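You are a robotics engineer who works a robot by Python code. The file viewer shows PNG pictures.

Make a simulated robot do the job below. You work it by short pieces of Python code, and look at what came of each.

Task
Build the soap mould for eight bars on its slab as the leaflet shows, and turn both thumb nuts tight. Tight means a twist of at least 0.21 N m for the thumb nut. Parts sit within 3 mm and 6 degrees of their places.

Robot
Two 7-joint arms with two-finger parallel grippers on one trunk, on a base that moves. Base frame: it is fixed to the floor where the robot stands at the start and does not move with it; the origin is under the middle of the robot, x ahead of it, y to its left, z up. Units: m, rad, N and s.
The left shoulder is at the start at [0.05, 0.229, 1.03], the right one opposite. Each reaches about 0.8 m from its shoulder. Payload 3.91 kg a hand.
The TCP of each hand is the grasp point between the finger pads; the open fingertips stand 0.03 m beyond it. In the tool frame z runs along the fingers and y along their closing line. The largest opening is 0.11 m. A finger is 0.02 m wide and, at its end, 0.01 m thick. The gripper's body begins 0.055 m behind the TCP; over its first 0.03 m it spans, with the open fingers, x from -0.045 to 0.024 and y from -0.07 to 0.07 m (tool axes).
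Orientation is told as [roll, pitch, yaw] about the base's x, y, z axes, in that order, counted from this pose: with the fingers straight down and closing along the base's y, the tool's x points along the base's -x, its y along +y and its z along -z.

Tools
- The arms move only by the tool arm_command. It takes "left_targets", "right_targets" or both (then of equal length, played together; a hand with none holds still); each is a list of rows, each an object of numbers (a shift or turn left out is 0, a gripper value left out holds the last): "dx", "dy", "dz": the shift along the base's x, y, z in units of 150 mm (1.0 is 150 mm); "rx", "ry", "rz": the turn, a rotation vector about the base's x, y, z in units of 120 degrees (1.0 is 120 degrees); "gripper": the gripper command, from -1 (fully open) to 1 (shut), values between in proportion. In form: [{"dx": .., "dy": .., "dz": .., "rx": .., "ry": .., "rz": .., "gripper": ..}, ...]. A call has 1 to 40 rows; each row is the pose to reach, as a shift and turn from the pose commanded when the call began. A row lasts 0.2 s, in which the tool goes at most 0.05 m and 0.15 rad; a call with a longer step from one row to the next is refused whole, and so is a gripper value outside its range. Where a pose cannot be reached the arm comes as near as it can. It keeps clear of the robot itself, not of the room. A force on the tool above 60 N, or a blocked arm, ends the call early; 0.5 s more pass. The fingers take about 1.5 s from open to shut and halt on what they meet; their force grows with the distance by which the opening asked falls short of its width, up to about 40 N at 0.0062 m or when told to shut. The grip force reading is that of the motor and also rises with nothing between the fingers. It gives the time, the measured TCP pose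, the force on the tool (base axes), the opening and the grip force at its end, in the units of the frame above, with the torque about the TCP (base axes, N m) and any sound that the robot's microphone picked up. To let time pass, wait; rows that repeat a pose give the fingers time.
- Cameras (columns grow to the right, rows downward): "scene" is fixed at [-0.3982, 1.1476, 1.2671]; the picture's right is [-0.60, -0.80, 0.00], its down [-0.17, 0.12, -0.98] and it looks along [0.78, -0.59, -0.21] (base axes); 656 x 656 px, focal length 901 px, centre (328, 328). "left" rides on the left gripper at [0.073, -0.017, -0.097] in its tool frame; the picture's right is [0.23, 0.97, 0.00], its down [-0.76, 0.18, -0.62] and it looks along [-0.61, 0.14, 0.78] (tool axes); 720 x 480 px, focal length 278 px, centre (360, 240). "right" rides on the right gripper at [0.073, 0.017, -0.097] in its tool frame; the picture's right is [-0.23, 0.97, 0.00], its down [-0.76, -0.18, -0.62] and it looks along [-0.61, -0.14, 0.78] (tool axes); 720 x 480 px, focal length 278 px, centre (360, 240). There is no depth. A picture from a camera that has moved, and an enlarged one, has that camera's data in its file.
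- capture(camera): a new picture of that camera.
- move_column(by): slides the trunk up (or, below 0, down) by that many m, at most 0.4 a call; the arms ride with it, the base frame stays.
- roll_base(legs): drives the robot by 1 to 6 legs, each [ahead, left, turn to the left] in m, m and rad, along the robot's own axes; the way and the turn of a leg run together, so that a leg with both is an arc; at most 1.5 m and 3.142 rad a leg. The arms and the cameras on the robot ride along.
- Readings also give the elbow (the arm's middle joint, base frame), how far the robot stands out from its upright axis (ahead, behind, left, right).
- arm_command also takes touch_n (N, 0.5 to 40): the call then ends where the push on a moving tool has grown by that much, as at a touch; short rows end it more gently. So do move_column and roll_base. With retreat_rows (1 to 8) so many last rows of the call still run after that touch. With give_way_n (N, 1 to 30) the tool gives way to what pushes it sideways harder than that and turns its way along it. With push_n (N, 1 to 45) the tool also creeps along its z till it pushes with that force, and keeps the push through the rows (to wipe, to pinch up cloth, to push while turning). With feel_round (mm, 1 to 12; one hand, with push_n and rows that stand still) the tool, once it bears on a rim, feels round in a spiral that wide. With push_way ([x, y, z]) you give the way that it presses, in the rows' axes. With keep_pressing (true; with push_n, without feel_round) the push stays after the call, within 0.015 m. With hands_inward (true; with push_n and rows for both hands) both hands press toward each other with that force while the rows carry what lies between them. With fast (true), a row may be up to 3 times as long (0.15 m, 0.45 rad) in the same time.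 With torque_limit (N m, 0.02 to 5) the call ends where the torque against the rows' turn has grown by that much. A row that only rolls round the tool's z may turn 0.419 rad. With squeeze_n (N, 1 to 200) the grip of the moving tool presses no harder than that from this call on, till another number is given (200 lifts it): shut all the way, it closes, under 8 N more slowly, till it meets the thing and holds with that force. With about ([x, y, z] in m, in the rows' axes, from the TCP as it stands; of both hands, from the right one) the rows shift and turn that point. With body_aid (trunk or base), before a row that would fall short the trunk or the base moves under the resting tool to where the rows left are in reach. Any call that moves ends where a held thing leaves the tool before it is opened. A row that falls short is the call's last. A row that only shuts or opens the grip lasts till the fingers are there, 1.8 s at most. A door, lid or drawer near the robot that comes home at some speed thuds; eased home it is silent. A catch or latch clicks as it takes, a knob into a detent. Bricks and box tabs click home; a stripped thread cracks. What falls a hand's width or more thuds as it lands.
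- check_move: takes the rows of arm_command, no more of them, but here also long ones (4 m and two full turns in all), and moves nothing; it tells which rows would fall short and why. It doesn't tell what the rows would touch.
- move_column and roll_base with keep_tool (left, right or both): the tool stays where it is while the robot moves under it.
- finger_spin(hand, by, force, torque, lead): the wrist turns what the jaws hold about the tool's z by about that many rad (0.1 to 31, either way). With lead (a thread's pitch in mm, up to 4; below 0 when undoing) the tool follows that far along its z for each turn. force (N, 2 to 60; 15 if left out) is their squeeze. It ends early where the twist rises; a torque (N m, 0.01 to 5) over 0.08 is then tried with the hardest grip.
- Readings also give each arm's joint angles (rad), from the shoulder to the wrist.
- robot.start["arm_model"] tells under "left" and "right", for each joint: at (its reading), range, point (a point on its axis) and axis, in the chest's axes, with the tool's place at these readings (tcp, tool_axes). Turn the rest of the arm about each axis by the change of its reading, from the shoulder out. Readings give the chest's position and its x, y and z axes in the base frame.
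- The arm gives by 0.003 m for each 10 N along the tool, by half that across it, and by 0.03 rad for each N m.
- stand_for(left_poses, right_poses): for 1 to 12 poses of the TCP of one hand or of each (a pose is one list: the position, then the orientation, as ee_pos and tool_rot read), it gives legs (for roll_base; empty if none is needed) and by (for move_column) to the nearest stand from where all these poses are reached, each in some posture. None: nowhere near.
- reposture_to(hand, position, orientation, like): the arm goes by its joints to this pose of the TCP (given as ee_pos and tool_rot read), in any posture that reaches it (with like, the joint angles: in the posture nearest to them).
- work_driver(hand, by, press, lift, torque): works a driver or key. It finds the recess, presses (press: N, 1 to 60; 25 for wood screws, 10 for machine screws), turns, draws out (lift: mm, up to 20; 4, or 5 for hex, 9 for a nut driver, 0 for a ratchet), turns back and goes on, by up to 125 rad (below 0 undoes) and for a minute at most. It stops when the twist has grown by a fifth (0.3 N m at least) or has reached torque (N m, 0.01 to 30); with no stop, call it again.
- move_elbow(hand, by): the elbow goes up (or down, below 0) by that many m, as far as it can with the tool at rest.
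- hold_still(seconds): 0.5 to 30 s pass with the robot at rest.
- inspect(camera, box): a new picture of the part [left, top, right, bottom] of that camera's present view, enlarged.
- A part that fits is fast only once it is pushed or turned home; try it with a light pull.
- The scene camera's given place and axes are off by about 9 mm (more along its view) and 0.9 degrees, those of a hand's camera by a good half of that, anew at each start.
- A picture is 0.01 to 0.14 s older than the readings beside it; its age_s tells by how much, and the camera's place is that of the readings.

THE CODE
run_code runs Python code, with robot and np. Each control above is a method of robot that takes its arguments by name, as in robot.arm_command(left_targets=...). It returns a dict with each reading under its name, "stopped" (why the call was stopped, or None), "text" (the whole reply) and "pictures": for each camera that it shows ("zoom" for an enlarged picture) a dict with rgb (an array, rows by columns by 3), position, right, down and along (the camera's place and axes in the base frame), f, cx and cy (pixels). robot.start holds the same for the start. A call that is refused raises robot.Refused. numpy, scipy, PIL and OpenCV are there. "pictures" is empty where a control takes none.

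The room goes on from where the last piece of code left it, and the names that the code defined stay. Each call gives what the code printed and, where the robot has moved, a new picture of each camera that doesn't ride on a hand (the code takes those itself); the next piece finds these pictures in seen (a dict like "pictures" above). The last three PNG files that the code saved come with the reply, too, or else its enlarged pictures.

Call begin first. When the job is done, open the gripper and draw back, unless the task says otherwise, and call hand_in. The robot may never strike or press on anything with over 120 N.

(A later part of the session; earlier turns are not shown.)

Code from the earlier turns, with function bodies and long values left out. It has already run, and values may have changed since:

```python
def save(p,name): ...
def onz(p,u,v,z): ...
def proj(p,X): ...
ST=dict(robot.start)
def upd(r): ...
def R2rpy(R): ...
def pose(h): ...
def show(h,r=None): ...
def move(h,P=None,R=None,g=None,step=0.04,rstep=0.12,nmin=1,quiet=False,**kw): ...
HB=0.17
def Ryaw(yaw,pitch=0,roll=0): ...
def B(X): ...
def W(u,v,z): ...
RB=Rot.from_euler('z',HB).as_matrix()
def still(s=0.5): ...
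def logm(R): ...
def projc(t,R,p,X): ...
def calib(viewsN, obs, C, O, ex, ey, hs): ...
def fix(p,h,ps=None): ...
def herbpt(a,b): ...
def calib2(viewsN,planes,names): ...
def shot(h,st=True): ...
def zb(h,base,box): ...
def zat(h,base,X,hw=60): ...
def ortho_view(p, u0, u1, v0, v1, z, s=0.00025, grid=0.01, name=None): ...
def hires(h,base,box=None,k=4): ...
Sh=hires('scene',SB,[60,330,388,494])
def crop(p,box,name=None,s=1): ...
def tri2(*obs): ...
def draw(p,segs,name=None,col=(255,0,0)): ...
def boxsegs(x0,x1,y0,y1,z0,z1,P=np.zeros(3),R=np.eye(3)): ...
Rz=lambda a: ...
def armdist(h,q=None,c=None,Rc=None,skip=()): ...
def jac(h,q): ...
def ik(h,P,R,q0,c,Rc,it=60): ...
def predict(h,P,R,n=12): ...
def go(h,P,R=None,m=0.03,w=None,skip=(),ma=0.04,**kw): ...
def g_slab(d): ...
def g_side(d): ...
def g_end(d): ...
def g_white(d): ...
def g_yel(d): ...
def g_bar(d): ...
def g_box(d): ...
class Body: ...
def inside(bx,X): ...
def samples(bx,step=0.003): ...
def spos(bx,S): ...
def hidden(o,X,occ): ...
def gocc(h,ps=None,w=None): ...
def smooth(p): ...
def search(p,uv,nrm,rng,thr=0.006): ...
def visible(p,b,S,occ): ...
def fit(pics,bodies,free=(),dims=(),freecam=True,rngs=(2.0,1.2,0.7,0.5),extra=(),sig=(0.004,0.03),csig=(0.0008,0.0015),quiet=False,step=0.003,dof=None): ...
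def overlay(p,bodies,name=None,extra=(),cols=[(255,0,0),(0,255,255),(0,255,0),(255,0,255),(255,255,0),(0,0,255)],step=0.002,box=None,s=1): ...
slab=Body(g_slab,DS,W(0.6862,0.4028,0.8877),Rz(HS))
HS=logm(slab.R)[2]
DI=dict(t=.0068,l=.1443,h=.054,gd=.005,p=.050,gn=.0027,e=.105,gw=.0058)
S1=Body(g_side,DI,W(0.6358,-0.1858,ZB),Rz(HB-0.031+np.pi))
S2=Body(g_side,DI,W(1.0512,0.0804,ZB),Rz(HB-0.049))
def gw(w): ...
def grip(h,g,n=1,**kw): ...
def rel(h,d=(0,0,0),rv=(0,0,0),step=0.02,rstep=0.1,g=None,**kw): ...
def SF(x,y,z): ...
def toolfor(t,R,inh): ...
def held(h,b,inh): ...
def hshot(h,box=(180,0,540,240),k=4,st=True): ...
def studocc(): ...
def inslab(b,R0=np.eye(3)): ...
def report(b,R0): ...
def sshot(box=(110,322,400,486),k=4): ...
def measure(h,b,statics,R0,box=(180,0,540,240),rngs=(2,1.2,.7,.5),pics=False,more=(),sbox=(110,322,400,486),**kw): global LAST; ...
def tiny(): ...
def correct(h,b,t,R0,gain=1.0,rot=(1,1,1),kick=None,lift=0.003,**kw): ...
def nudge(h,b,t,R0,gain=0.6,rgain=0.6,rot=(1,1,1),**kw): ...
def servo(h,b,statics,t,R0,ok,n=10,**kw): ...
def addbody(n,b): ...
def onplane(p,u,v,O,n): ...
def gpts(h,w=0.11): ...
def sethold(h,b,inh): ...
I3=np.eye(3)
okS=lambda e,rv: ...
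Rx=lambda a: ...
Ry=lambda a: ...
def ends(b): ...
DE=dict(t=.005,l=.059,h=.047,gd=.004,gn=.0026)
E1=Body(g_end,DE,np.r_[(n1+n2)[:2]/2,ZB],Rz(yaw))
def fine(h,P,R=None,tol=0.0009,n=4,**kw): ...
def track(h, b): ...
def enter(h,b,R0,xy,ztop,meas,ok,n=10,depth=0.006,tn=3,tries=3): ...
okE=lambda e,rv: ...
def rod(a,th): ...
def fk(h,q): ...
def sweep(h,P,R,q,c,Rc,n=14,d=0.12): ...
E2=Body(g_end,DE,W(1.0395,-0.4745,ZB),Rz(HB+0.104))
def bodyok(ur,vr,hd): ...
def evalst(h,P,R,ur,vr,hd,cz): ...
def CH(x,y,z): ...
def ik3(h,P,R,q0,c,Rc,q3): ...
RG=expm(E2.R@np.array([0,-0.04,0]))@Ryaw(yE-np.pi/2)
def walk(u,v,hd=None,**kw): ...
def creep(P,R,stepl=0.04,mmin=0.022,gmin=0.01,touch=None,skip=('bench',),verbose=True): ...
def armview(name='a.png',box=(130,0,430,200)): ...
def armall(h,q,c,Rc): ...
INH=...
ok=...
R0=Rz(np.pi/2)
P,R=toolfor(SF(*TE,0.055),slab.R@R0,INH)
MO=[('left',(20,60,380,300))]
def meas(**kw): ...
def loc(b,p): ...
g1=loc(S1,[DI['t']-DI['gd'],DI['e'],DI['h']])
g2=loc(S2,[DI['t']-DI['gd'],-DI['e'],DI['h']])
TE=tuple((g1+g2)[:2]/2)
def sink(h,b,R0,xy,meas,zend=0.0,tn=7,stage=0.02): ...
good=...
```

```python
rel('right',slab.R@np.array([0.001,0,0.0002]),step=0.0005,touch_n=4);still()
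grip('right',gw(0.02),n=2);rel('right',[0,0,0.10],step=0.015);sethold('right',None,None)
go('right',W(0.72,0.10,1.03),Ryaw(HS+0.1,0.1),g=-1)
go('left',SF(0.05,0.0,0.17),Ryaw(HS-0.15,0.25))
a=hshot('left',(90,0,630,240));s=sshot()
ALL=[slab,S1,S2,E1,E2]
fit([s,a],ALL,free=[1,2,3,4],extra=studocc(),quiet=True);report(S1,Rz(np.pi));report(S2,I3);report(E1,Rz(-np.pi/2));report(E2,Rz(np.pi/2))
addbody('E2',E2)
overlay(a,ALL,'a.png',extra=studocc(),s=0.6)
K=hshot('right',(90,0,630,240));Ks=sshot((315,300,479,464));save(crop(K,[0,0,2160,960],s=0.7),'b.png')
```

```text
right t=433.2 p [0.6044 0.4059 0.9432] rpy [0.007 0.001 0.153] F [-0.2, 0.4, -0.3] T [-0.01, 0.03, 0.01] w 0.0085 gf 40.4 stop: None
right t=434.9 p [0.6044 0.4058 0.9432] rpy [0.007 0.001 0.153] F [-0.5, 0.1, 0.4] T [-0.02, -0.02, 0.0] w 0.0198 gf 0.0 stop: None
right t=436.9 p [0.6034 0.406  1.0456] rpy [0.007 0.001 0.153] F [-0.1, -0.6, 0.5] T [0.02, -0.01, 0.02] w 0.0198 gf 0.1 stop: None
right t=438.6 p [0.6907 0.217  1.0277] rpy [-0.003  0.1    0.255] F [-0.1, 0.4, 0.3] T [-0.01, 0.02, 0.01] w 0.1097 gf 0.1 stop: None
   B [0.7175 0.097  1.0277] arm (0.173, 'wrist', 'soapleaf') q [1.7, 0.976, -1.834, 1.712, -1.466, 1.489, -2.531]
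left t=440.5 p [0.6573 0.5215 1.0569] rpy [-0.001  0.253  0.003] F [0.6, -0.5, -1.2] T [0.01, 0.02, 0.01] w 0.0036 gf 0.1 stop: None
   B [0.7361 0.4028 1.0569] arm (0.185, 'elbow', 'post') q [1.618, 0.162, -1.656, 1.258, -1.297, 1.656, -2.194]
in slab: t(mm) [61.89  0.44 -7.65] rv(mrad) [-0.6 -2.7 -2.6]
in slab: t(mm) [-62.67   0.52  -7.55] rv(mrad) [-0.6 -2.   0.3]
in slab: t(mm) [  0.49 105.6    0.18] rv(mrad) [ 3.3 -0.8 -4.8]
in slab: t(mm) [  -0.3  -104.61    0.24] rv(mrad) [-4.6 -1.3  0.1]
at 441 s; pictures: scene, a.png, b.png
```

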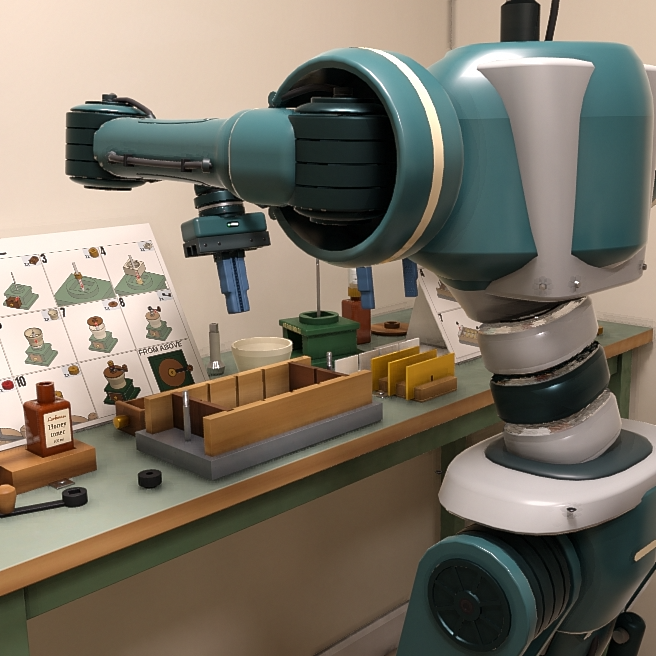

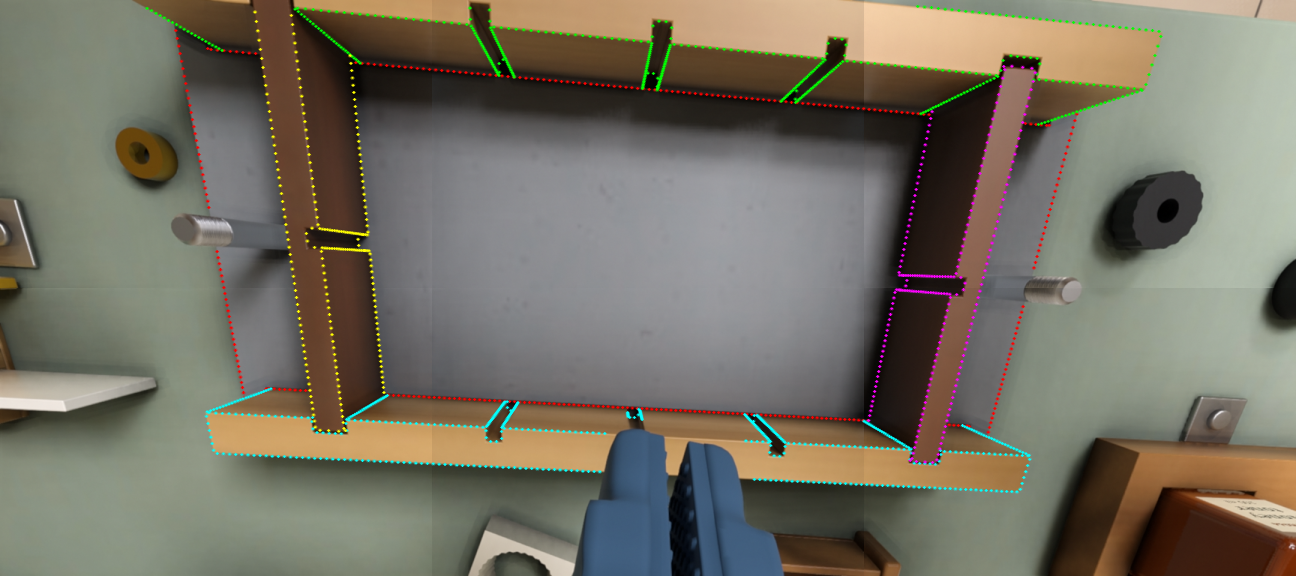

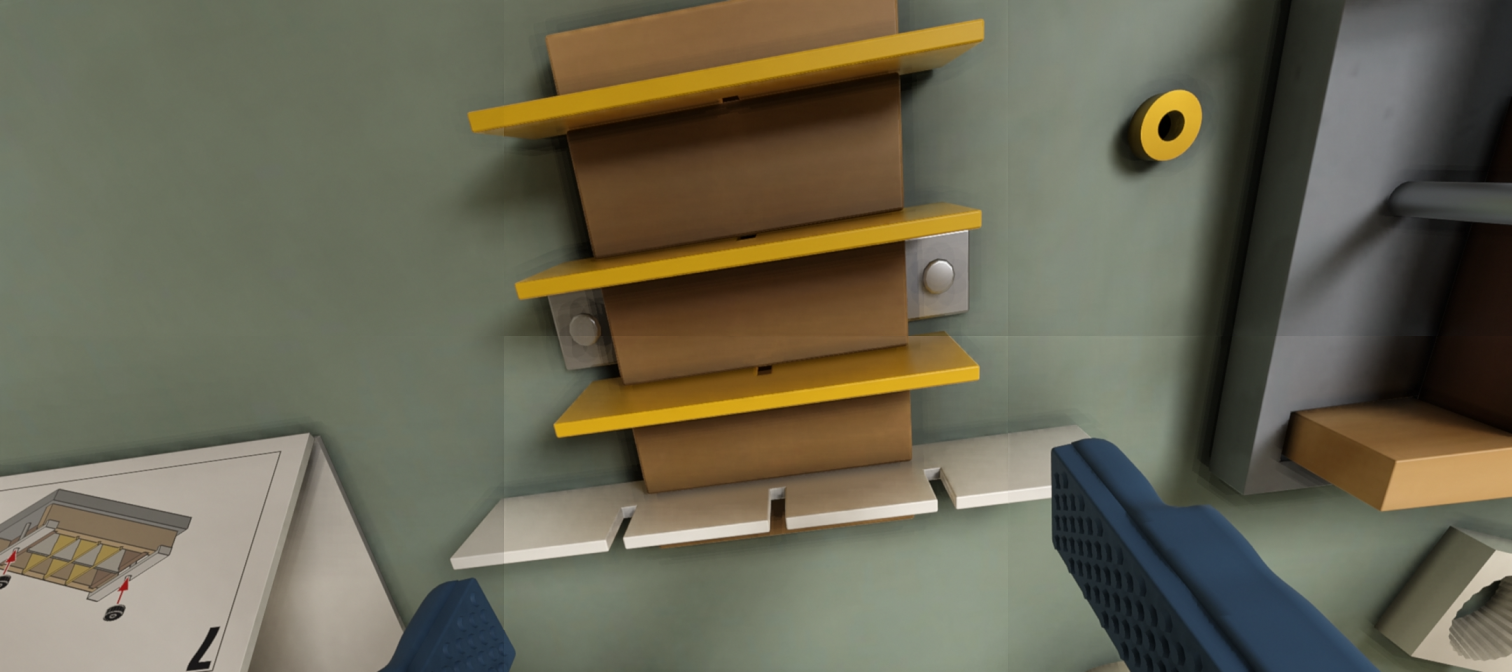

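```python
Kc=crop(K,[0,0,2160,960],s=0.7)
for n,uv in dict(y1r=(470,122),y1l=(984,29),y2r=(517,291),y2l=(981,218),y3r=(556,430),y3l=(979,373),wr=(452,563),ws=(779,523)).items(): print(n,B(onz(Kc,*uv,0.9163)))
def mk(g,d,a,b,z):
    A=onz(Kc,*a,0.9163);Bq=onz(Kc,*b,0.9163);dd=Bq-A
    return Body(g,d,np.r_[(A+Bq)[:2]/2,z],Rz(np.arctan2(dd[1],dd[0])-np.pi/2))
DY=dict(t=.002,l=.0588,h=.052,s=.028,gn=.0026);DW=dict(t=.002,l=.103,h=.052,s=.026,p=.05,gn=.0026)
Y=[mk(g_yel,DY,a,b,0.8643) for a,b in[((470,122),(984,29)),((517,291),(981,218)),((556,430),(979,373))]]
WH=mk(g_white,DW,(452,563),(779,523),0.8643);WH.t[:2]=onz(Kc,779,523,0.9163)[:2]
rackocc=[(np.array([[[0.617,0.055,0.85],[0.631,0.139,0.8835]],[[0.637,0.055,0.85],[0.667,0.139,0.8835]],[[0.673,0.055,0.85],[0.703,0.139,0.8835]],[[0.709,0.055,0.85],[0.739,0.139,0.8835]],[[0.745,0.055,0.85],[0.759,0.139,0.8835]]]),np.zeros(3),RB,0.001)]
fit([Ks,K],[slab,S1,S2]+Y+[WH],free=[3,4,5,6],dims=[(DY,k) for k in DY]+[(DW,k) for k in DW],extra=studocc()+rackocc,dof=[.002,.002,.002,.003,.02,.02],rngs=(2,1.5,1,.7,.5),step=0.002)
for b in Y+[WH]: print(B(b.t),logm(b.R))
overlay(Ks,[slab,S1,S2]+Y+[WH],'a.png',extra=studocc()+rackocc,s=1.5);overlay(K,[slab,S1,S2]+Y+[WH],'b.png',box=[600,0,1650,850],extra=rackocc);
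```

```text
y1r [0.6318 0.0401 0.9163]
y1l [0.6337 0.1577 0.9163]
y2r [0.6678 0.0395 0.9163]
y2l [0.6696 0.1571 0.9163]
y3r [0.7038 0.0391 0.9163]
y3l [0.7059 0.1565 0.9163]
wr [ 0.7389 -0.0056  0.9163]
ws [0.7404 0.0976 0.9163]
fit n=2453 inl=0.93 {0: [179, 211], 1: [106, 0], 2: [0, 139], 3: [213, 211], 4: [168, 186], 5: [192, 153], 6: [379, 316]}
 body 3 moved [-0.1  0.2 -0.   0.5  0.6  0.5] sd [0.12 0.14 0.16 1.5  1.55 0.84]
 body 4 moved [-0.1  0.3 -0.   0.7  1.9 -0.4] sd [0.13 0.16 0.16 1.54 1.74 0.79]
 body 5 moved [-0.1  0.1  0.  -0.3 -2.1  2.5] sd [0.14 0.13 0.16 1.61 2.04 1.  ]
 body 6 moved [ 0.2 -0.1 -0.3 -0.1 -4.3 -1.2] sd [0.18 0.12 0.5  0.98 3.17 0.86]
 dims {'t': (np.float64(1.94), np.float64(0.03)), 'l': (np.float64(102.52), np.float64(0.15)), 'h': (np.float64(52.73), np.float64(0.51)), 's': (np.float64(25.61), np.float64(0.44)), 'gn': (np.float64(2.71), np.float64(0.04)), 'p': (np.float64(49.88), np.float64(0.07))}
 cams [[0.1, -0.3, 0.3, 0.4, 0.7, 0.2], [-0.0, -0.0, -0.1, -0.0, 0.1, 0.0]]
[0.6327 0.0991 0.8643] [0.0005 0.0006 0.155 ]
[0.6686 0.0986 0.8643] [0.0006 0.0019 0.1544]
[0.7047 0.0979 0.8643] [-0.0001 -0.0021  0.1546]
[0.7406 0.0975 0.864 ] [ 0.0002 -0.0043  0.1544]
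at 441 s; pictures: a.png, b.png
```

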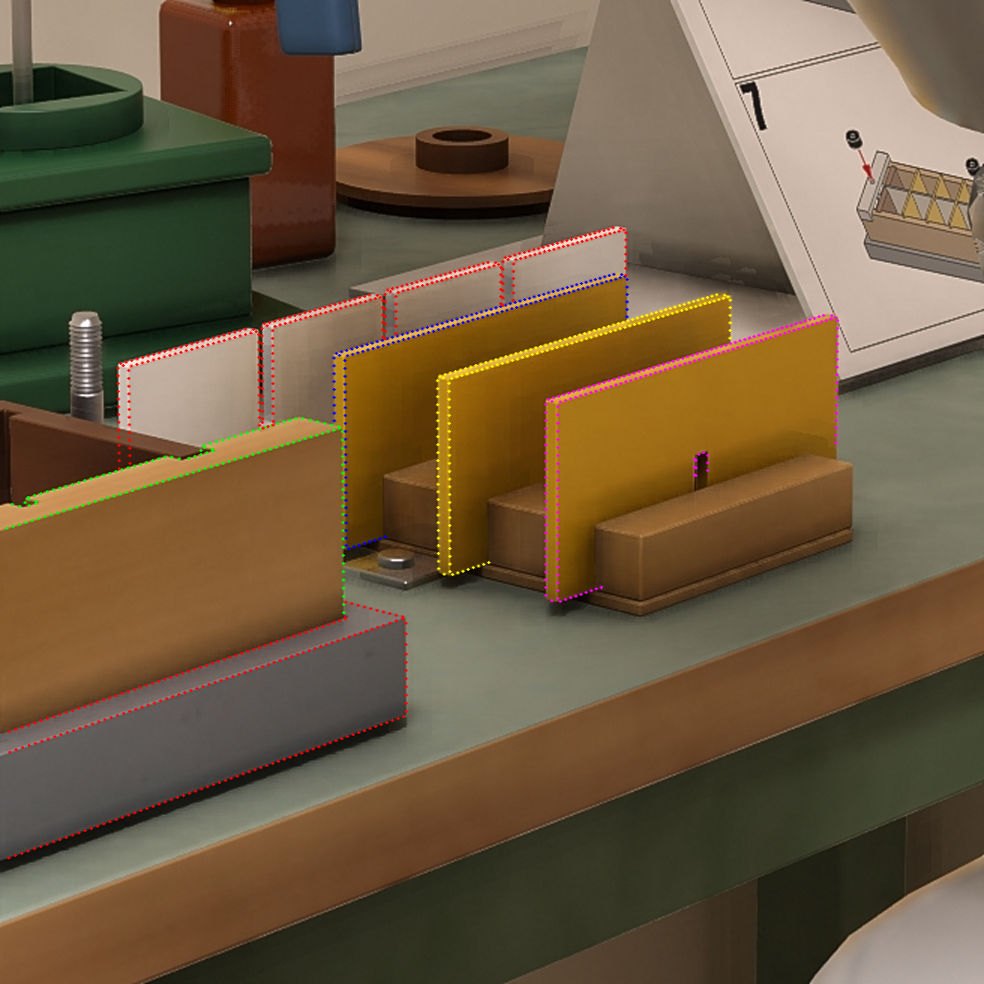

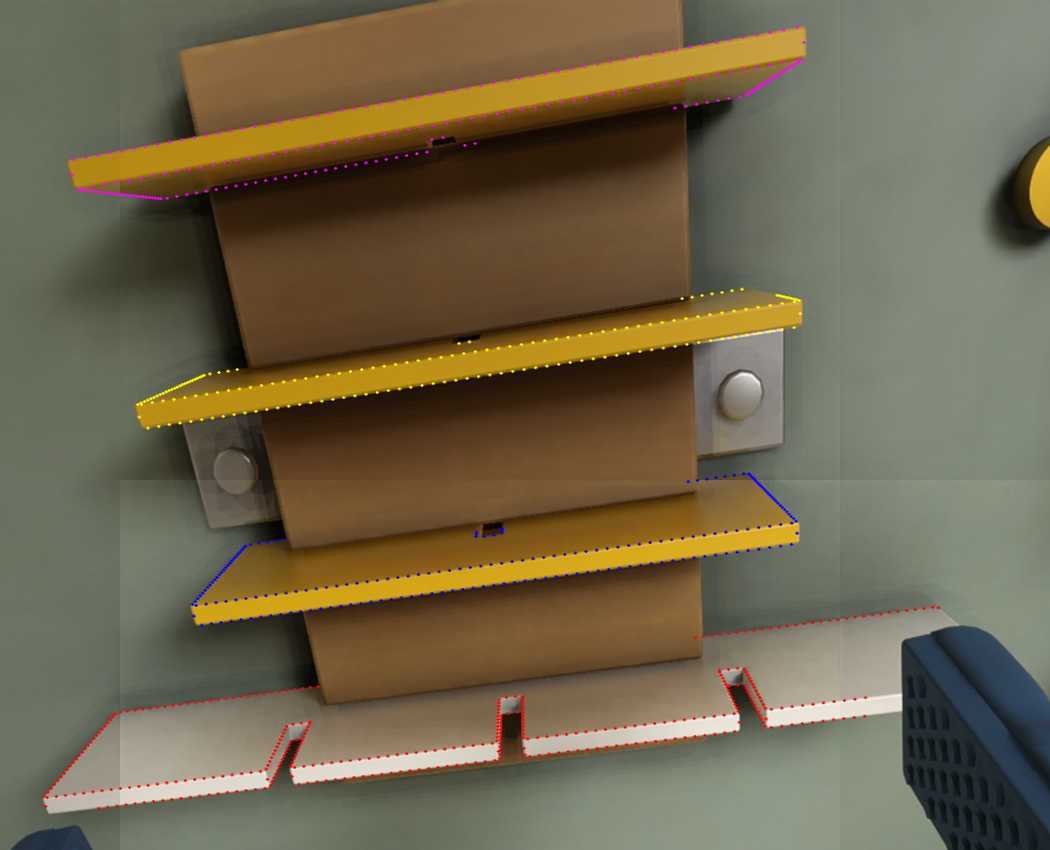

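```python
print(DY,DW)
DW.update(t=0.002,h=0.052);DY.update(t=0.002);WH.t[2]=0.8645
for b in Y+[WH]: b.R=Rz(logm(b.R)[2])
go('left',SF(-0.02,0.21,0.17),Ryaw(HS-0.6,0.0))
def pick(h,b,off,zg,yawoff,wopen,lift=0.1,hov=0.045,statics=(),extra=()):
    global INH
    RG=Ryaw(logm(b.R)[2]+yawoff);PG=b.t+b.R@np.array([0,off,zg])
    go(h,PG+[0,0,0.12],RG,g=gw(wopen),quiet=True);still()
    go(h,PG+[0,0,hov],RG,m=0.005,step=0.02,quiet=True);still()
    a=hshot(h);t0=b.t.copy()
    fit([a],list(statics)+[b],free=[len(statics)],freecam=False,dof=[.002,.002,.0003,.001,.001,.005],extra=list(extra),quiet=True);print('seen shift',np.round(B(b.t-t0)*1000,1))
    overlay(a,list(statics)+[b],'b.png',s=0.5,extra=list(extra))
    PG=b.t+b.R@np.array([0,off,zg])
    fine(h,PG+[0,0,hov-0.005],RG,tol=0.0015,n=2)
    r=move(h,PG,RG,step=0.01,touch_n=4)
    if r['stopped']: return False
    fine(h,PG,RG,tol=0.0012,n=3,touch_n=4)
    grip(h,1,n=2);still();show(h);P,R=pose(h);t=R.T@(b.t-P);print('in tool',t)
    INH=(np.array([t[0],0,t[2]]),np.round(R.T@b.R));sethold(h,b,INH)
    r=rel(h,[0,0,0.03],step=0.004,touch_n=12)
    if r['stopped']: return False
    rel(h,[0,0,lift-0.03],step=0.02);return True
print(pick('right',WH,0.0,0.060,-np.pi/2,0.022,lift=0.14,statics=Y,extra=rackocc))
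```

```text
{'t': np.float64(0.0019431972323983597), 'l': np.float64(0.05844353633089531), 'h': np.float64(0.05243333665086032), 's': np.float64(0.026893642136127358), 'gn': np.float64(0.0027545088655527477)} {'t': np.float64(0.0019449710599924715), 'l': np.float64(0.10252162048861105), 'h': np.float64(0.05272764238477329), 's': np.float64(0.02561449498128027), 'p': np.float64(0.04987655482899409), 'gn': np.float64(0.0027111170944881294)}
left t=443.1 p [0.5525 0.7194 1.0565] rpy [ 0.006 -0.007 -0.447] F [0.2, 0.5, -0.9] T [0.02, -0.02, -0.01] w 0.0036 gf 0.1 stop: None
   B [0.6662 0.6156 1.0565] arm (0.198, 'fore', 'post') q [1.649, 0.988, -1.679, 2.082, -1.562, 1.51, -2.646]
seen shift [ 0.5 -0.4 -0.1]
fine right [-1.5  0.8  0.5] mm
right t=453.6 p [0.7153 0.2217 0.9222] rpy [ 0.002 -0.001 -1.416] F [0.8, 0.3, 0.8] T [-0.03, -0.03, 0.01] w 0.0223 gf 0.1 stop: None
fine right [-0.7 -0.3 -0.7] mm
right t=456.1 p [0.7133 0.2208 0.9237] rpy [ 0.002  0.001 -1.416] F [0.2, -0.7, 0.6] T [-0.01, 0.04, 0.02] w 0.003 gf 39.9 stop: None
right t=456.6 p [0.7133 0.2208 0.9237] rpy [ 0.002  0.001 -1.416] F [0.7, 0.5, 0.2] T [-0.01, -0.01, 0.01] w 0.003 gf 40.2 stop: None
in tool [0.0001 0.0006 0.0593]
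right t=458.6 p [0.7143 0.222  0.9541] rpy [ 0.    -0.001 -1.416] F [-0.8, -0.4, 0.2] T [-0.01, 0.01, 0.02] w 0.003 gf 39.5 stop: None
right t=460.3 p [0.7165 0.2208 1.0647] rpy [ 0.    -0.001 -1.416] F [-0.5, -1.1, 0.6] T [-0.01, -0.05, 0.0] w 0.003 gf 39.9 stop: None
True
at 460 s; pictures: scene, b.png
```

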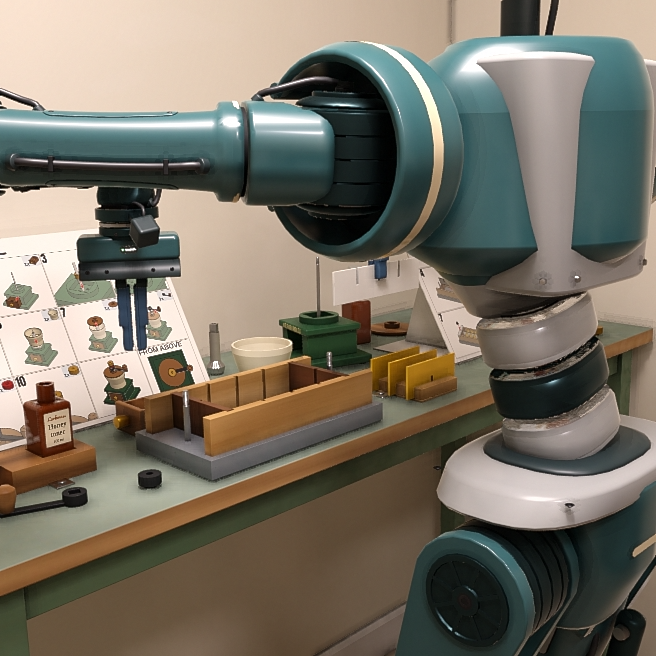

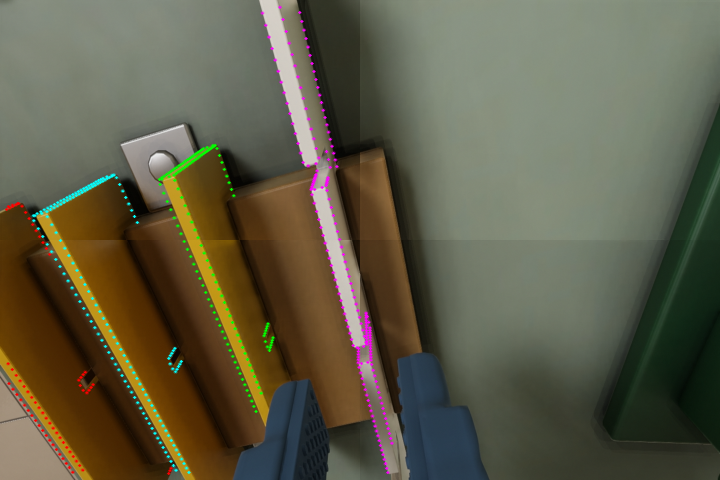

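```python
g1=loc(E1,[DE['t']-DE['gd'],0,DE['h']]);g2=loc(E2,[DE['t']-DE['gd'],0,DE['h']]);print(g1,g2)
TW=((g1[0]+g2[0])/2,0.0005);R0=Rz(-(g1[0]-g2[0])/0.208)
P,R=toolfor(SF(*TW,0.11),slab.R@R0,INH)
go('right',P,R,m=0.02)
P,R=toolfor(SF(*TW,0.055),slab.R@R0,INH)
still();go('right',P,R,m=0.003,step=0.02)
still();held('right',WH,INH);report(WH,R0)
a=shot('left');print(proj(a,SF(0,0.1,0.05)),proj(a,SF(0,-0.1,0.05)))
MO=[('left',(20,30,380,270))]
def meas(**kw): return measure('right',WH,ALL,R0,box=(180,0,540,240),more=MO,**kw)
meas(rngs=(3,2,1.2,.7,.5))
for p,n in zip(LAST,'abc'): overlay(p,ALL+[WH],n+'.png',extra=studocc(),s=1 if n=='a' else 0.6)
```

```text
[0.0004 0.1045 0.0472] [-0.0004 -0.1035  0.0472]
right t=462.3 p [0.6044 0.5159 1.0559] rpy [ 0.    -0.001 -1.416] F [-0.1, -0.3, 0.1] T [0.01, -0.01, 0.02] w 0.003 gf 40.1 stop: None
   B [0.683  0.4062 1.0559] arm (0.267, 'fore', 'studR') q [1.721, 0.22, -1.763, 1.677, -1.442, 1.4, -0.141]
right t=463.7 p [0.61   0.5118 1.0033] rpy [-0.001 -0.001 -1.428] F [-0.8, -0.5, 0.2] T [-0.02, -0.01, 0.01] w 0.003 gf 40.3 stop: None
   B [0.6878 0.4012 1.0033] arm (0.217, 'wrist', 'S1') q [1.63, 0.22, -1.833, 1.655, -1.534, 1.319, -0.143]
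in slab: t(mm) [ 1.   -1.45 56.79] rv(mrad) [-1.   1.  -6.6]
[257.7601 208.3091] [ 98.3852 266.7347]
fit n=3007 inl=0.87 {0: [431, 88, 465], 1: [111, 192, 167], 2: [233, 209, 254], 3: [116, 7, 81], 4: [97, 12, 70], 5: [103, 99, 272]}
 body 5 moved [-0.2 -0.8 -1.  -0.6 -0.6 -0.3] sd [0.06 0.09 0.07 0.85 1.37 0.75]
 cams [[0.3, -0.7, -0.9, -3.2, -1.1, 1.3], [-0.4, -0.3, -0.2, 1.0, 0.5, 1.5], [0.0, -0.2, 0.1, -0.1, 0.1, 0.3]]
in slab: t(mm) [ 0.78 -2.26 55.75] rv(mrad) [-1.6  0.4 -6.9]
at 465 s; pictures: scene, a.png, b.png, c.png
```

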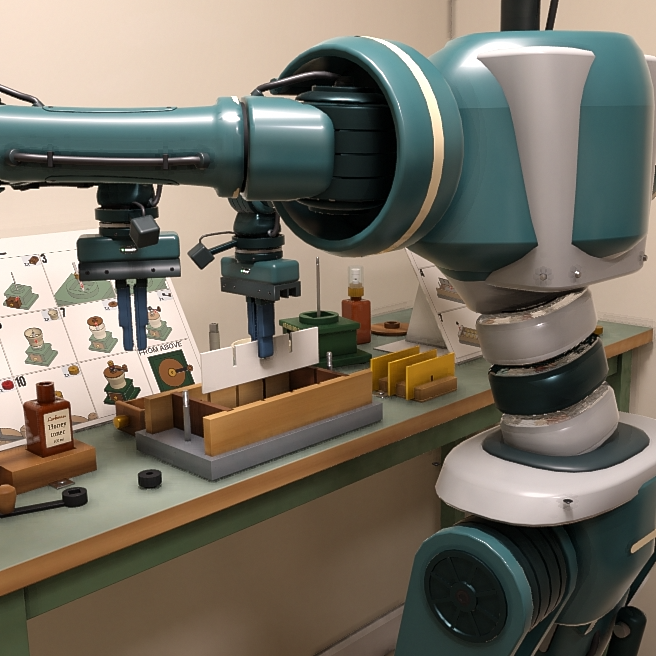

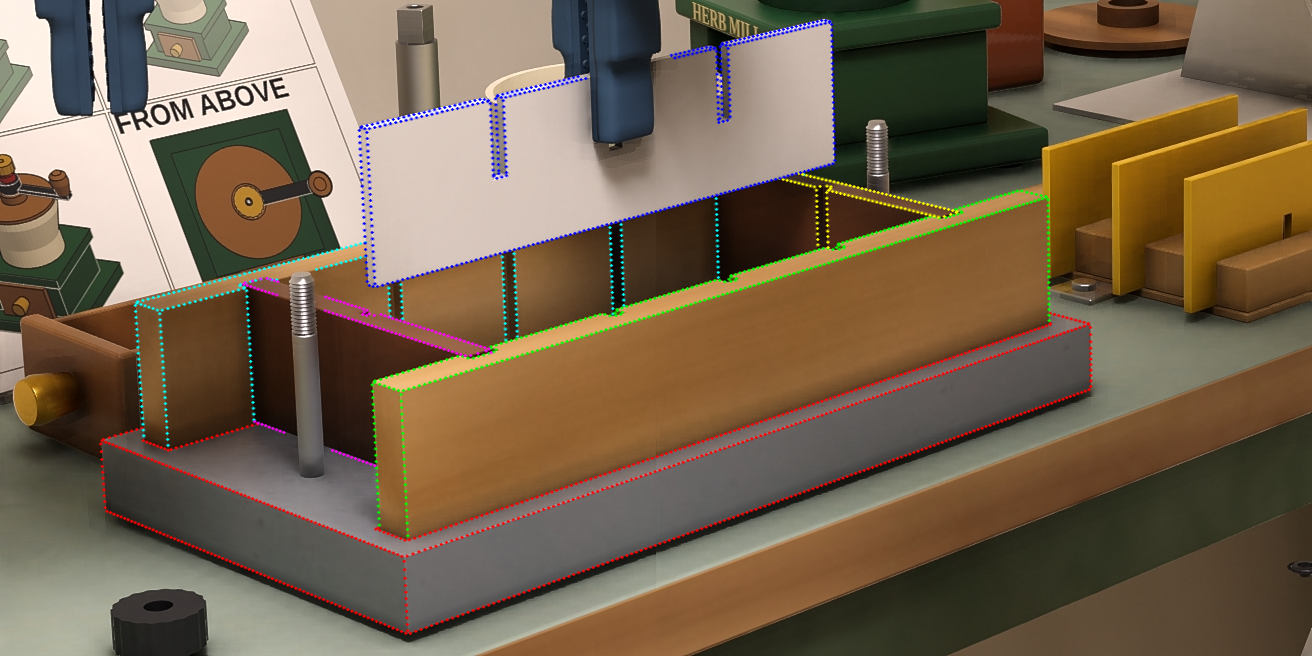

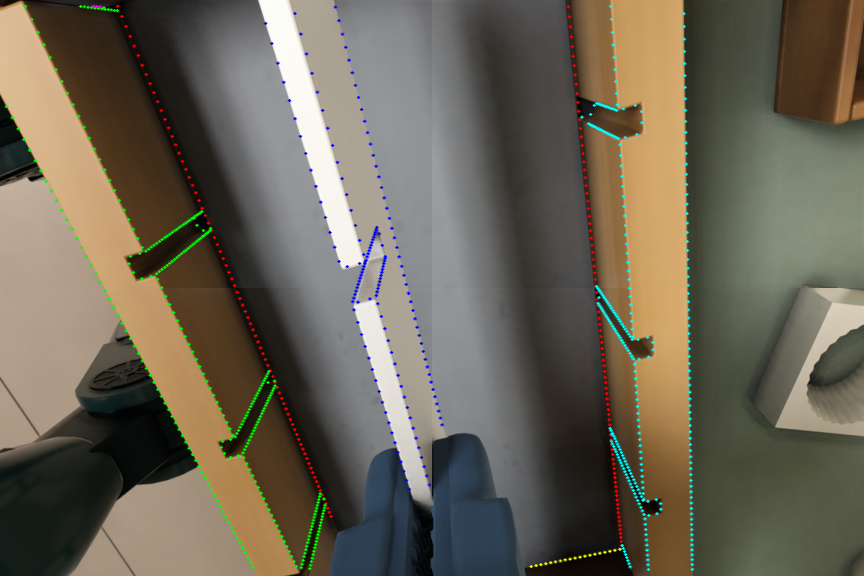

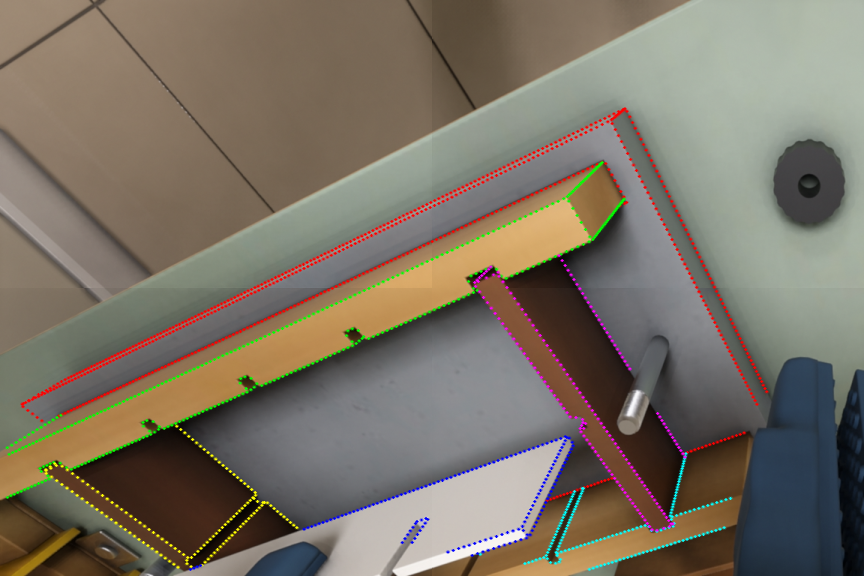

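```python
def enter(h,b,R0,xy,ztop,meas,ok,n=12,depth=0.006,tn=3,tries=3,rthr=0.008,yawthr=0.004):
    for k in range(tries):
        for i in range(n):
            t,rv=inslab(b,R0);e=t-np.array([xy[0],xy[1],ztop])
            if ok(e,rv) and e[2]<0.0032: break
            rot=(float(abs(rv[0])>rthr),float(abs(rv[1])>rthr),float(abs(rv[2])>yawthr))
            nudge(h,b,(xy[0],xy[1],ztop+0.0018),R0,gain=0.6 if np.linalg.norm(e)<0.004 else 0.95,rgain=0.55,rot=rot,touch_n=3)
            meas(quiet=True)
        else: print('not lined up');return False
        b.ref=pose(h)
        r=rel(h,[0,0,-(e[2]+depth)],step=0.001,touch_n=tn);still();track(h,b)
        t,rv=meas(quiet=True,rngs=(3,2,1.2,.7,.5))
        if t[2]<ztop-0.002: return True
        rel(h,[0,0,0.002],quiet=True);b.t=b.t+[0,0,0.002];meas(quiet=True)
    return False
okW=lambda e,rv: abs(e[0])+abs(rv[2])*0.102<0.00055 and abs(e[1])<0.001
good=enter('right',WH,R0,TW,0.047,meas,okW);print(good)
overlay(LAST[0],ALL+[WH],'a.png',extra=studocc());
```

```text
in slab: t(mm) [ 1.22  0.31 49.49] rv(mrad) [-1.3 -0.3 -6.7]
in slab: t(mm) [-0.04  1.05 48.67] rv(mrad) [-1.2  0.2  1.4]
right t=469.7 p [0.607  0.5142 0.9874] rpy [ 0.    -0.002 -1.416] F [0.1, -1.0, -0.8] T [0.02, -0.03, 0.0] w 0.003 gf 40.1 stop: None
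in slab: t(mm) [-1.18  0.68 40.29] rv(mrad) [-1.  -0.6  1.8]
True
at 471 s; pictures: scene, a.png
```

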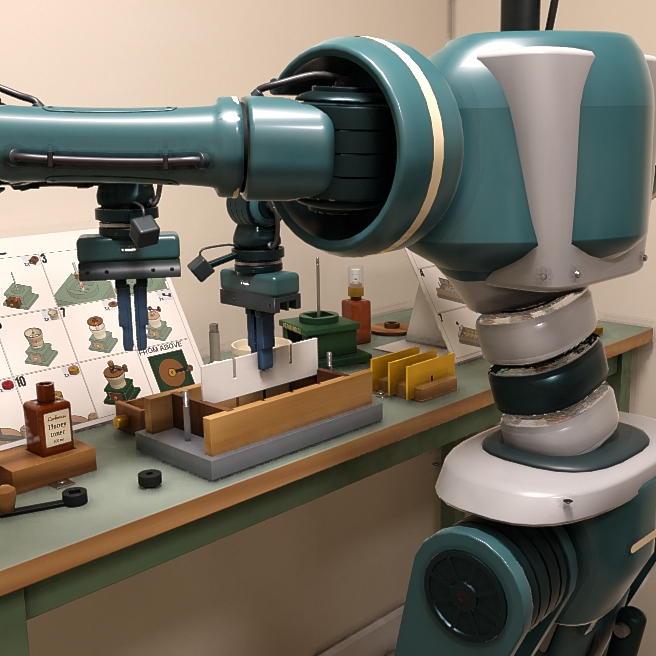

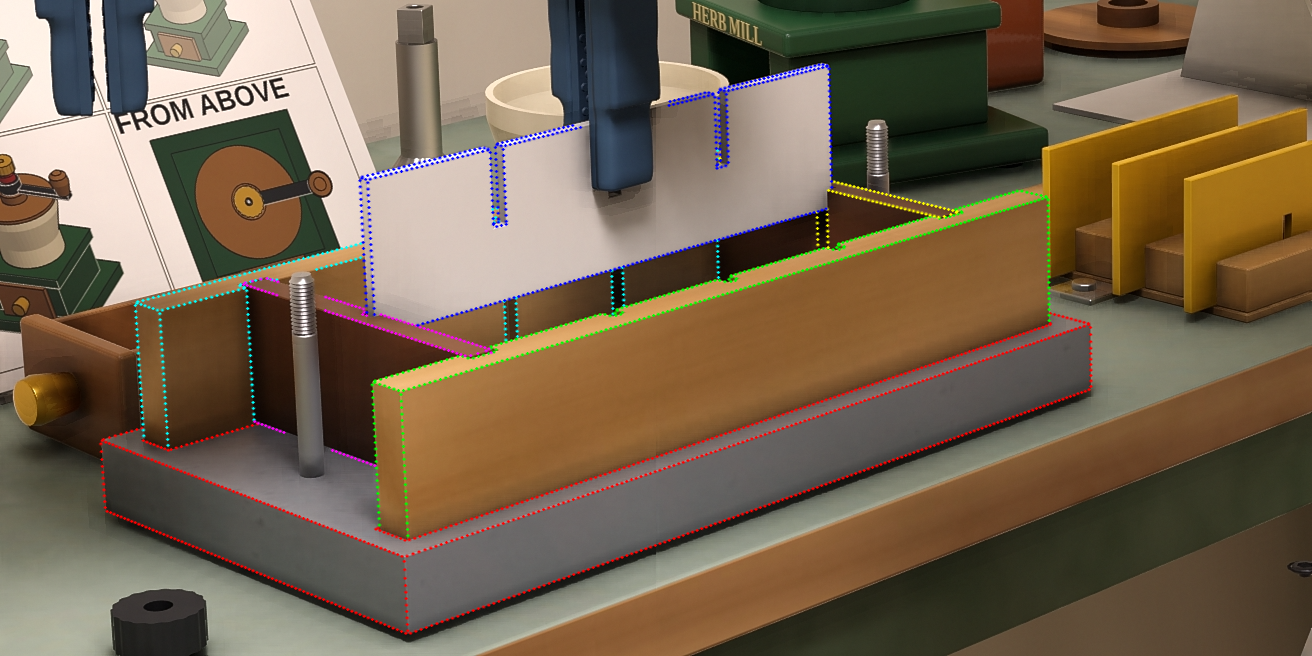

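```python
TW=(-0.0002,0.0005)
good=sink('right',WH,R0,TW,meas);print(good)
for i in range(6):
    fit(LAST,ALL+[WH],free=[1,2,3,4,5],extra=studocc(),rngs=(1.2,.7,.5),quiet=True)
    ys=(inslab(S1,Rz(np.pi))[0][1]+inslab(S2)[0][1])/2;t,rv=inslab(WH);print('sides y',ys*1000,'white',t*1000)
    if abs(t[1]-ys)<0.00025 and abs(t[0]+0.0002)<0.0007: break
    rel('right',slab.R@np.array([(-0.0002-t[0])*0.6,(ys-t[1])*0.7,0.0002 if i==0 else 0]),quiet=True);meas(quiet=True)
tiny()
```

```text
right t=473.3 p [0.6087 0.5121 0.9676] rpy [ 0.    -0.002 -1.416] F [-0.7, 0.4, -1.0] T [-0.01, 0.01, -0.01] w 0.003 gf 40.1 stop: None
in slab: t(mm) [-0.62 -0.32 20.11] rv(mrad) [-2.3 -1.8  1.9]
right t=477.6 p [0.6076 0.5146 0.9494] rpy [ 0.     0.    -1.416] F [-0.3, 0.3, 0.4] T [-0.06, 0.0, -0.01] w 0.003 gf 40.1 stop: stopped in row 13 (right hand): the force on the tool changed by as much as was asked; the commanded pose now lies on the row's line, as far along as the tool got
in slab: t(mm) [-0.11  0.9   1.18] rv(mrad) [-1.3 -2.2  2.3]
right t=479.8 p [0.6075 0.5147 0.9494] rpy [ 0.     0.    -1.416] F [-0.5, 0.4, 0.4] T [-0.02, 0.02, 0.03] w 0.003 gf 40.6 stop: stopped in row 4 (right hand): the force on the tool changed by as much as was asked; the commanded pose now lies on the row's line, as far along as the tool got
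in slab: t(mm) [-0.14  0.96  1.17] rv(mrad) [-1.3 -2.2  2.5]
right t=482.0 p [0.6075 0.5147 0.9494] rpy [ 0.     0.    -1.416] F [0.2, 0.2, -0.5] T [-0.01, -0.02, 0.06] w 0.003 gf 40.1 stop: stopped in row 3 (right hand): the force on the tool changed by as much as was asked; the commanded pose now lies on the row's line, as far along as the tool got
in slab: t(mm) [-0.15  1.02  1.17] rv(mrad) [-1.3 -2.4  2.5]
right t=484.4 p [0.6075 0.5147 0.9494] rpy [ 0.     0.    -1.416] F [-0.7, 0.1, 0.5] T [0.03, -0.02, 0.03] w 0.003 gf 39.9 stop: stopped in row 4 (right hand): the force on the tool changed by as much as was asked; the commanded pose now lies on the row's line, as far along as the tool got
in slab: t(mm) [-0.19  0.39  1.16] rv(mrad) [-1.2 -2.1  2.3]
right t=486.6 p [0.6079 0.5126 0.9476] rpy [ 0.     0.    -1.416] F [-0.6, -0.1, 1.3] T [0.02, 0.03, 0.06] w 0.003 gf 39.8 stop: stopped in row 4 (right hand): the force on the tool changed by as much as was asked; the commanded pose now lies on the row's line, as far along as the tool got
in slab: t(mm) [-0.19  0.56  1.16] rv(mrad) [-1.2 -2.   2.7]
right t=488.8 p [0.6079 0.5127 0.9476] rpy [ 0.     0.    -1.416] F [0.7, 0.2, 0.8] T [0.03, 0.03, 0.02] w 0.003 gf 39.8 stop: stopped in row 4 (right hand): the force on the tool changed by as much as was asked; the commanded pose now lies on the row's line, as far along as the tool got
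in slab: t(mm) [-0.23  0.58  1.16] rv(mrad) [-1.3 -2.1  2.6]
False
sides y 0.1553128352137686 white [-0.0309  0.2991  1.0707]
at 490 s; pictures: scene, z.png
```

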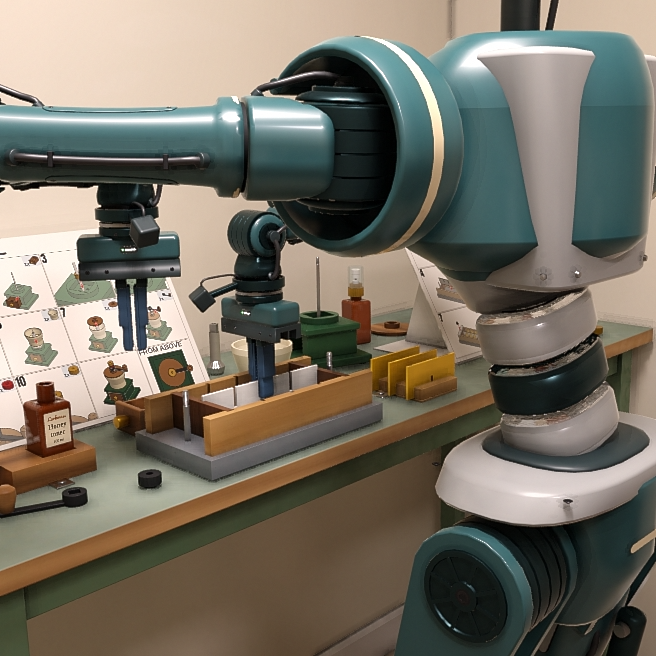

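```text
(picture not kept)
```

```python
grip('right',gw(0.02),n=2);rel('right',[0,0,0.10],step=0.015);sethold('right',None,None);addbody('WH',WH)
go('right',W(0.68,0.10,1.05),quiet=True)
go('left',SF(0.02,0.02,0.17),Ryaw(HS-0.15,0.1),quiet=True)
a=hshot('left',(90,0,630,240));s=sshot()
ALL=[slab,S1,S2,E1,E2,WH]
fit([s,a],ALL,free=[1,2,3,4,5],dims=[(DW,'h')],extra=studocc());report(S1,Rz(np.pi));report(S2,I3);report(E1,Rz(-np.pi/2));report(E2,Rz(np.pi/2));report(WH,I3)
save(crop(a,[0,0,2160,960],s=0.65),'a.png')
```

```text
right t=490.6 p [0.6089 0.5142 0.948 ] rpy [ 0.     0.    -1.416] F [0.1, -0.9, 0.3] T [-0.03, 0.02, 0.02] w 0.0202 gf 0.1 stop: None
right t=492.4 p [0.61   0.515  1.0464] rpy [ 0.     0.    -1.416] F [0.7, 0.0, -1.0] T [0.0, -0.01, -0.01] w 0.0202 gf 0.1 stop: None
fit n=2808 inl=0.93 {0: [257, 462], 1: [309, 292], 2: [343, 248], 3: [125, 79], 4: [127, 76], 5: [279, 211]}
 body 1 moved [-0.1 -0.2 -0.   0.2  4.3 -0.1] sd [0.1  0.08 0.07 0.56 2.14 0.49]
 body 2 moved [-0.   0.1 -0.1 -0.1  3.7  0.6] sd [0.04 0.1  0.06 0.52 1.11 0.33]
 body 3 moved [-0.5 -0.  -0.   1.3 11.8 -0.9] sd [0.11 0.11 0.08 1.99 2.13 1.38]
 body 4 moved [  0.6  -0.2  -0.1   5.4 -16.9 -10.7] sd [0.11 0.12 0.12 2.49 1.96 1.87]
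 body 5 moved [ 0.2 -0.1  0.6  0.7  4.1  1.3] sd [0.07 0.1  0.38 1.03 1.79 0.5 ]
 dims {'h': (np.float64(51.28), np.float64(0.38))}
 cams [[0.9, -0.6, 0.1, -1.7, 0.2, 1.7], [0.0, -0.2, -0.0, -0.1, 0.1, 0.4]]
in slab: t(mm) [62.25  0.31 -7.73] rv(mrad) [-0.7 -4.4 -3. ]
in slab: t(mm) [-62.2    0.35  -7.67] rv(mrad) [-0.9 -5.9  0.1]
in slab: t(mm) [  0.05 105.43   0.18] rv(mrad) [ 1.4 -3.6 -4.9]
in slab: t(mm) [   0.03 -104.81    0.13] rv(mrad) [-5.4 -1.2  0.7]
in slab: t(mm) [0.19 0.25 1.71] rv(mrad) [-1.1  1.8 -1. ]
at 497 s; pictures: scene, a.png
```

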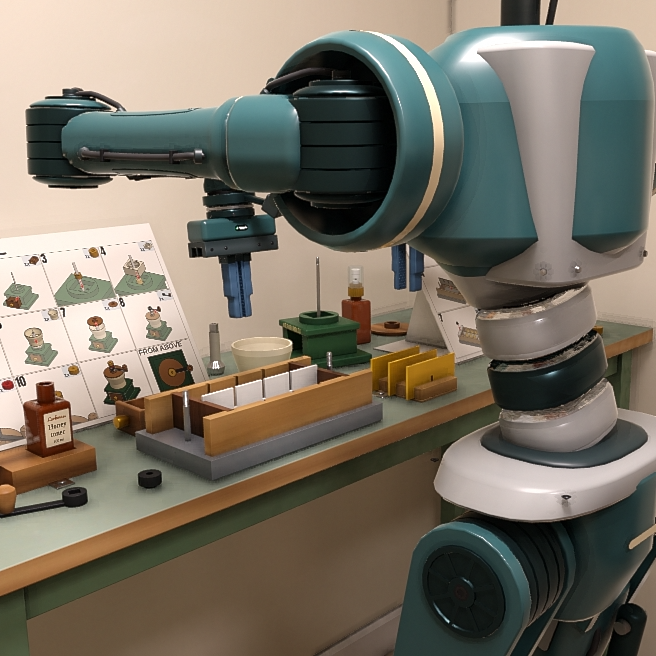

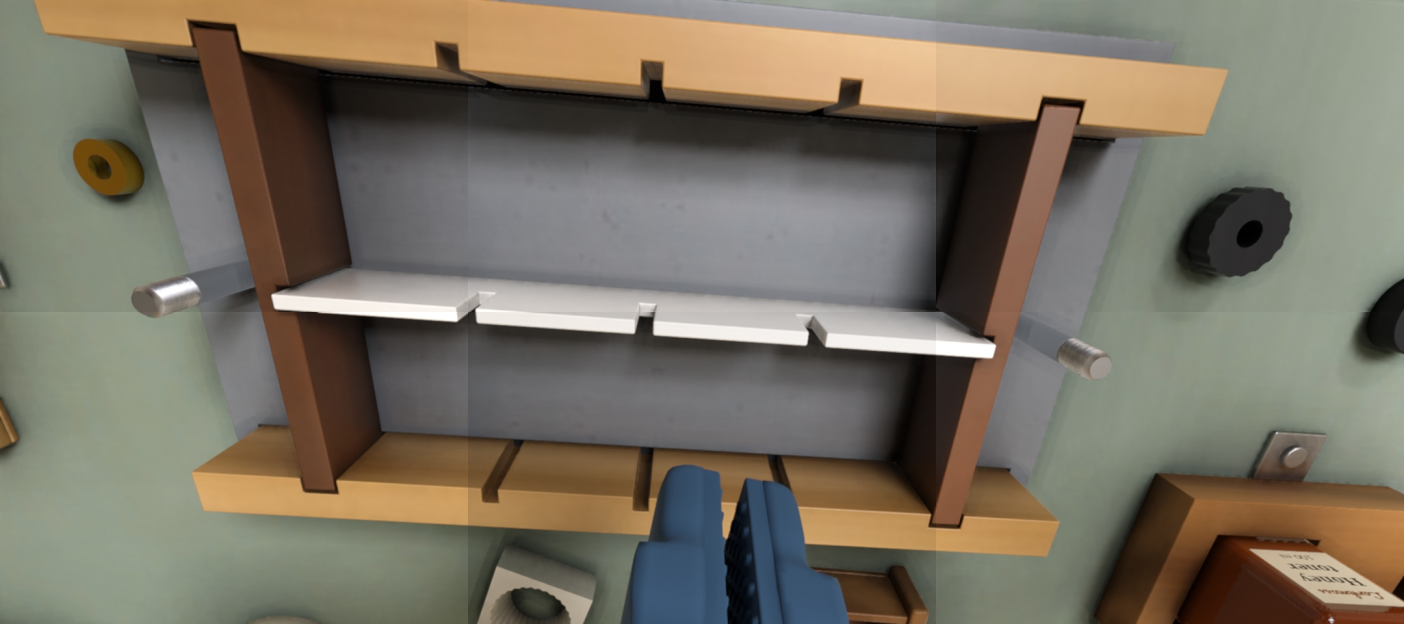

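```python
DW['h']=0.0527;DY['h']=0.0526
WH.t=SF(0.00005,0.00025,0.0003);WH.R=slab.R@Rz(-0.001)
go('left',SF(0.02,0.17,0.16),Ryaw(HS-0.7,0.0),quiet=True)
def doyellow(k,yy,rest):
    global R0,TY,meas,YB,MO
    YB=Y[k]
    if not pick('right',YB,0.025,0.060,-np.pi/2,0.022,lift=0.14,statics=rest,extra=rackocc): return False
    R0=Rz(np.pi/2)
    g1=loc(S1,[DI['t'],-yy,DI['h']]);g2=loc(S2,[DI['t'],yy,DI['h']]);gwt=loc(WH,[0,yy,DW['h']]);print(g1,g2,gwt)
    TY=(gwt[0],(g1[1]+g2[1]+gwt[1])/3)
    P,R=toolfor(SF(*TY,0.115),slab.R@R0,INH)
    go('right',P,R,m=0.02,quiet=True)
    P,R=toolfor(SF(*TY,0.060),slab.R@R0,INH)
    still();go('right',P,R,m=0.002,step=0.02,quiet=True)
    still();held('right',YB,INH);report(YB,R0)
    a=shot('left');u,v=proj(a,SF(-0.01,yy,0.06));MO=[('left',(max(0,u-180),max(0,min(v-120,60)),max(0,u-180)+360,max(0,min(v-120,60))+240))]
    u,v=proj(Sh,SF(0,yy,0.05));u=u/4+60
    def meas(**kw): return measure('right',YB,ALL,R0,box=(180,0,540,240),more=MO,sbox=(int(u-82),315,int(u-82)+164,479),**kw)
    meas(rngs=(2.5,1.8,1.2,.7,.5))
    for p,n in zip(LAST,'abc'): overlay(p,ALL+[YB],n+'.png',extra=studocc(),s=1 if n=='a' else 0.6)
    return True
doyellow(2,-0.05,[Y[0],Y[1]])
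```

```text
seen shift [ 0.2 -0.8 -0. ]
fine right [ 0.1  1.2 -0.9] mm
right t=505.9 p [0.6763 0.2396 0.925 ] rpy [ 0.002  0.    -1.416] F [-0.2, -0.4, 0.8] T [0.01, -0.03, -0.01] w 0.0223 gf 0.1 stop: None
fine right [-1.5  1.1  0.5] mm
right t=510.4 p [0.6729 0.2405 0.9247] rpy [ 0.002  0.    -1.416] F [-0.6, -0.1, -0.2] T [0.0, -0.05, 0.01] w 0.0028 gf 40.5 stop: None
right t=511.0 p [0.6729 0.2405 0.9247] rpy [ 0.002  0.    -1.416] F [0.5, -0.3, 0.2] T [0.01, -0.02, 0.06] w 0.0028 gf 40.1 stop: None
in tool [-0.0261  0.0013  0.0604]
right t=513.0 p [0.6739 0.2406 0.9546] rpy [ 0.     0.    -1.418] F [0.2, 1.3, 0.6] T [0.04, 0.01, -0.02] w 0.0028 gf 40.1 stop: None
right t=514.7 p [0.6745 0.2395 1.063 ] rpy [ 0.002  0.    -1.416] F [0.1, 1.1, 0.3] T [0.01, 0.03, 0.0] w 0.0028 gf 40.2 stop: None
[ 0.0549 -0.0496  0.0469] [-0.0556 -0.0496  0.0471] [ 0.     -0.0497  0.053 ]
in slab: t(mm) [ -0.92 -51.32  60.21] rv(mrad) [-0.  -3.  -4.3]
fit n=3102 inl=0.88 {0: [267, 306, 287], 1: [188, 76, 120], 2: [311, 175, 212], 3: [111, 0, 30], 4: [35, 80, 43], 5: [215, 187, 181], 6: [69, 59, 150]}
 body 6 moved [ 1.4 -0.6  0.1 -5.6 -0.3  0.5] sd [0.1  0.07 0.07 1.47 1.92 1.66]
 cams [[-0.1, 0.3, -0.5, -1.6, 0.9, 1.7], [0.0, 0.2, -0.0, 1.6, -0.1, 2.2], [0.0, -0.2, 0.1, -0.1, 0.1, 0.2]]
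in slab: t(mm) [ -0.32 -49.9   60.3 ] rv(mrad) [ 0.3 -8.6 -3.8]
at 521 s; pictures: scene, a.png, b.png, c.png
```

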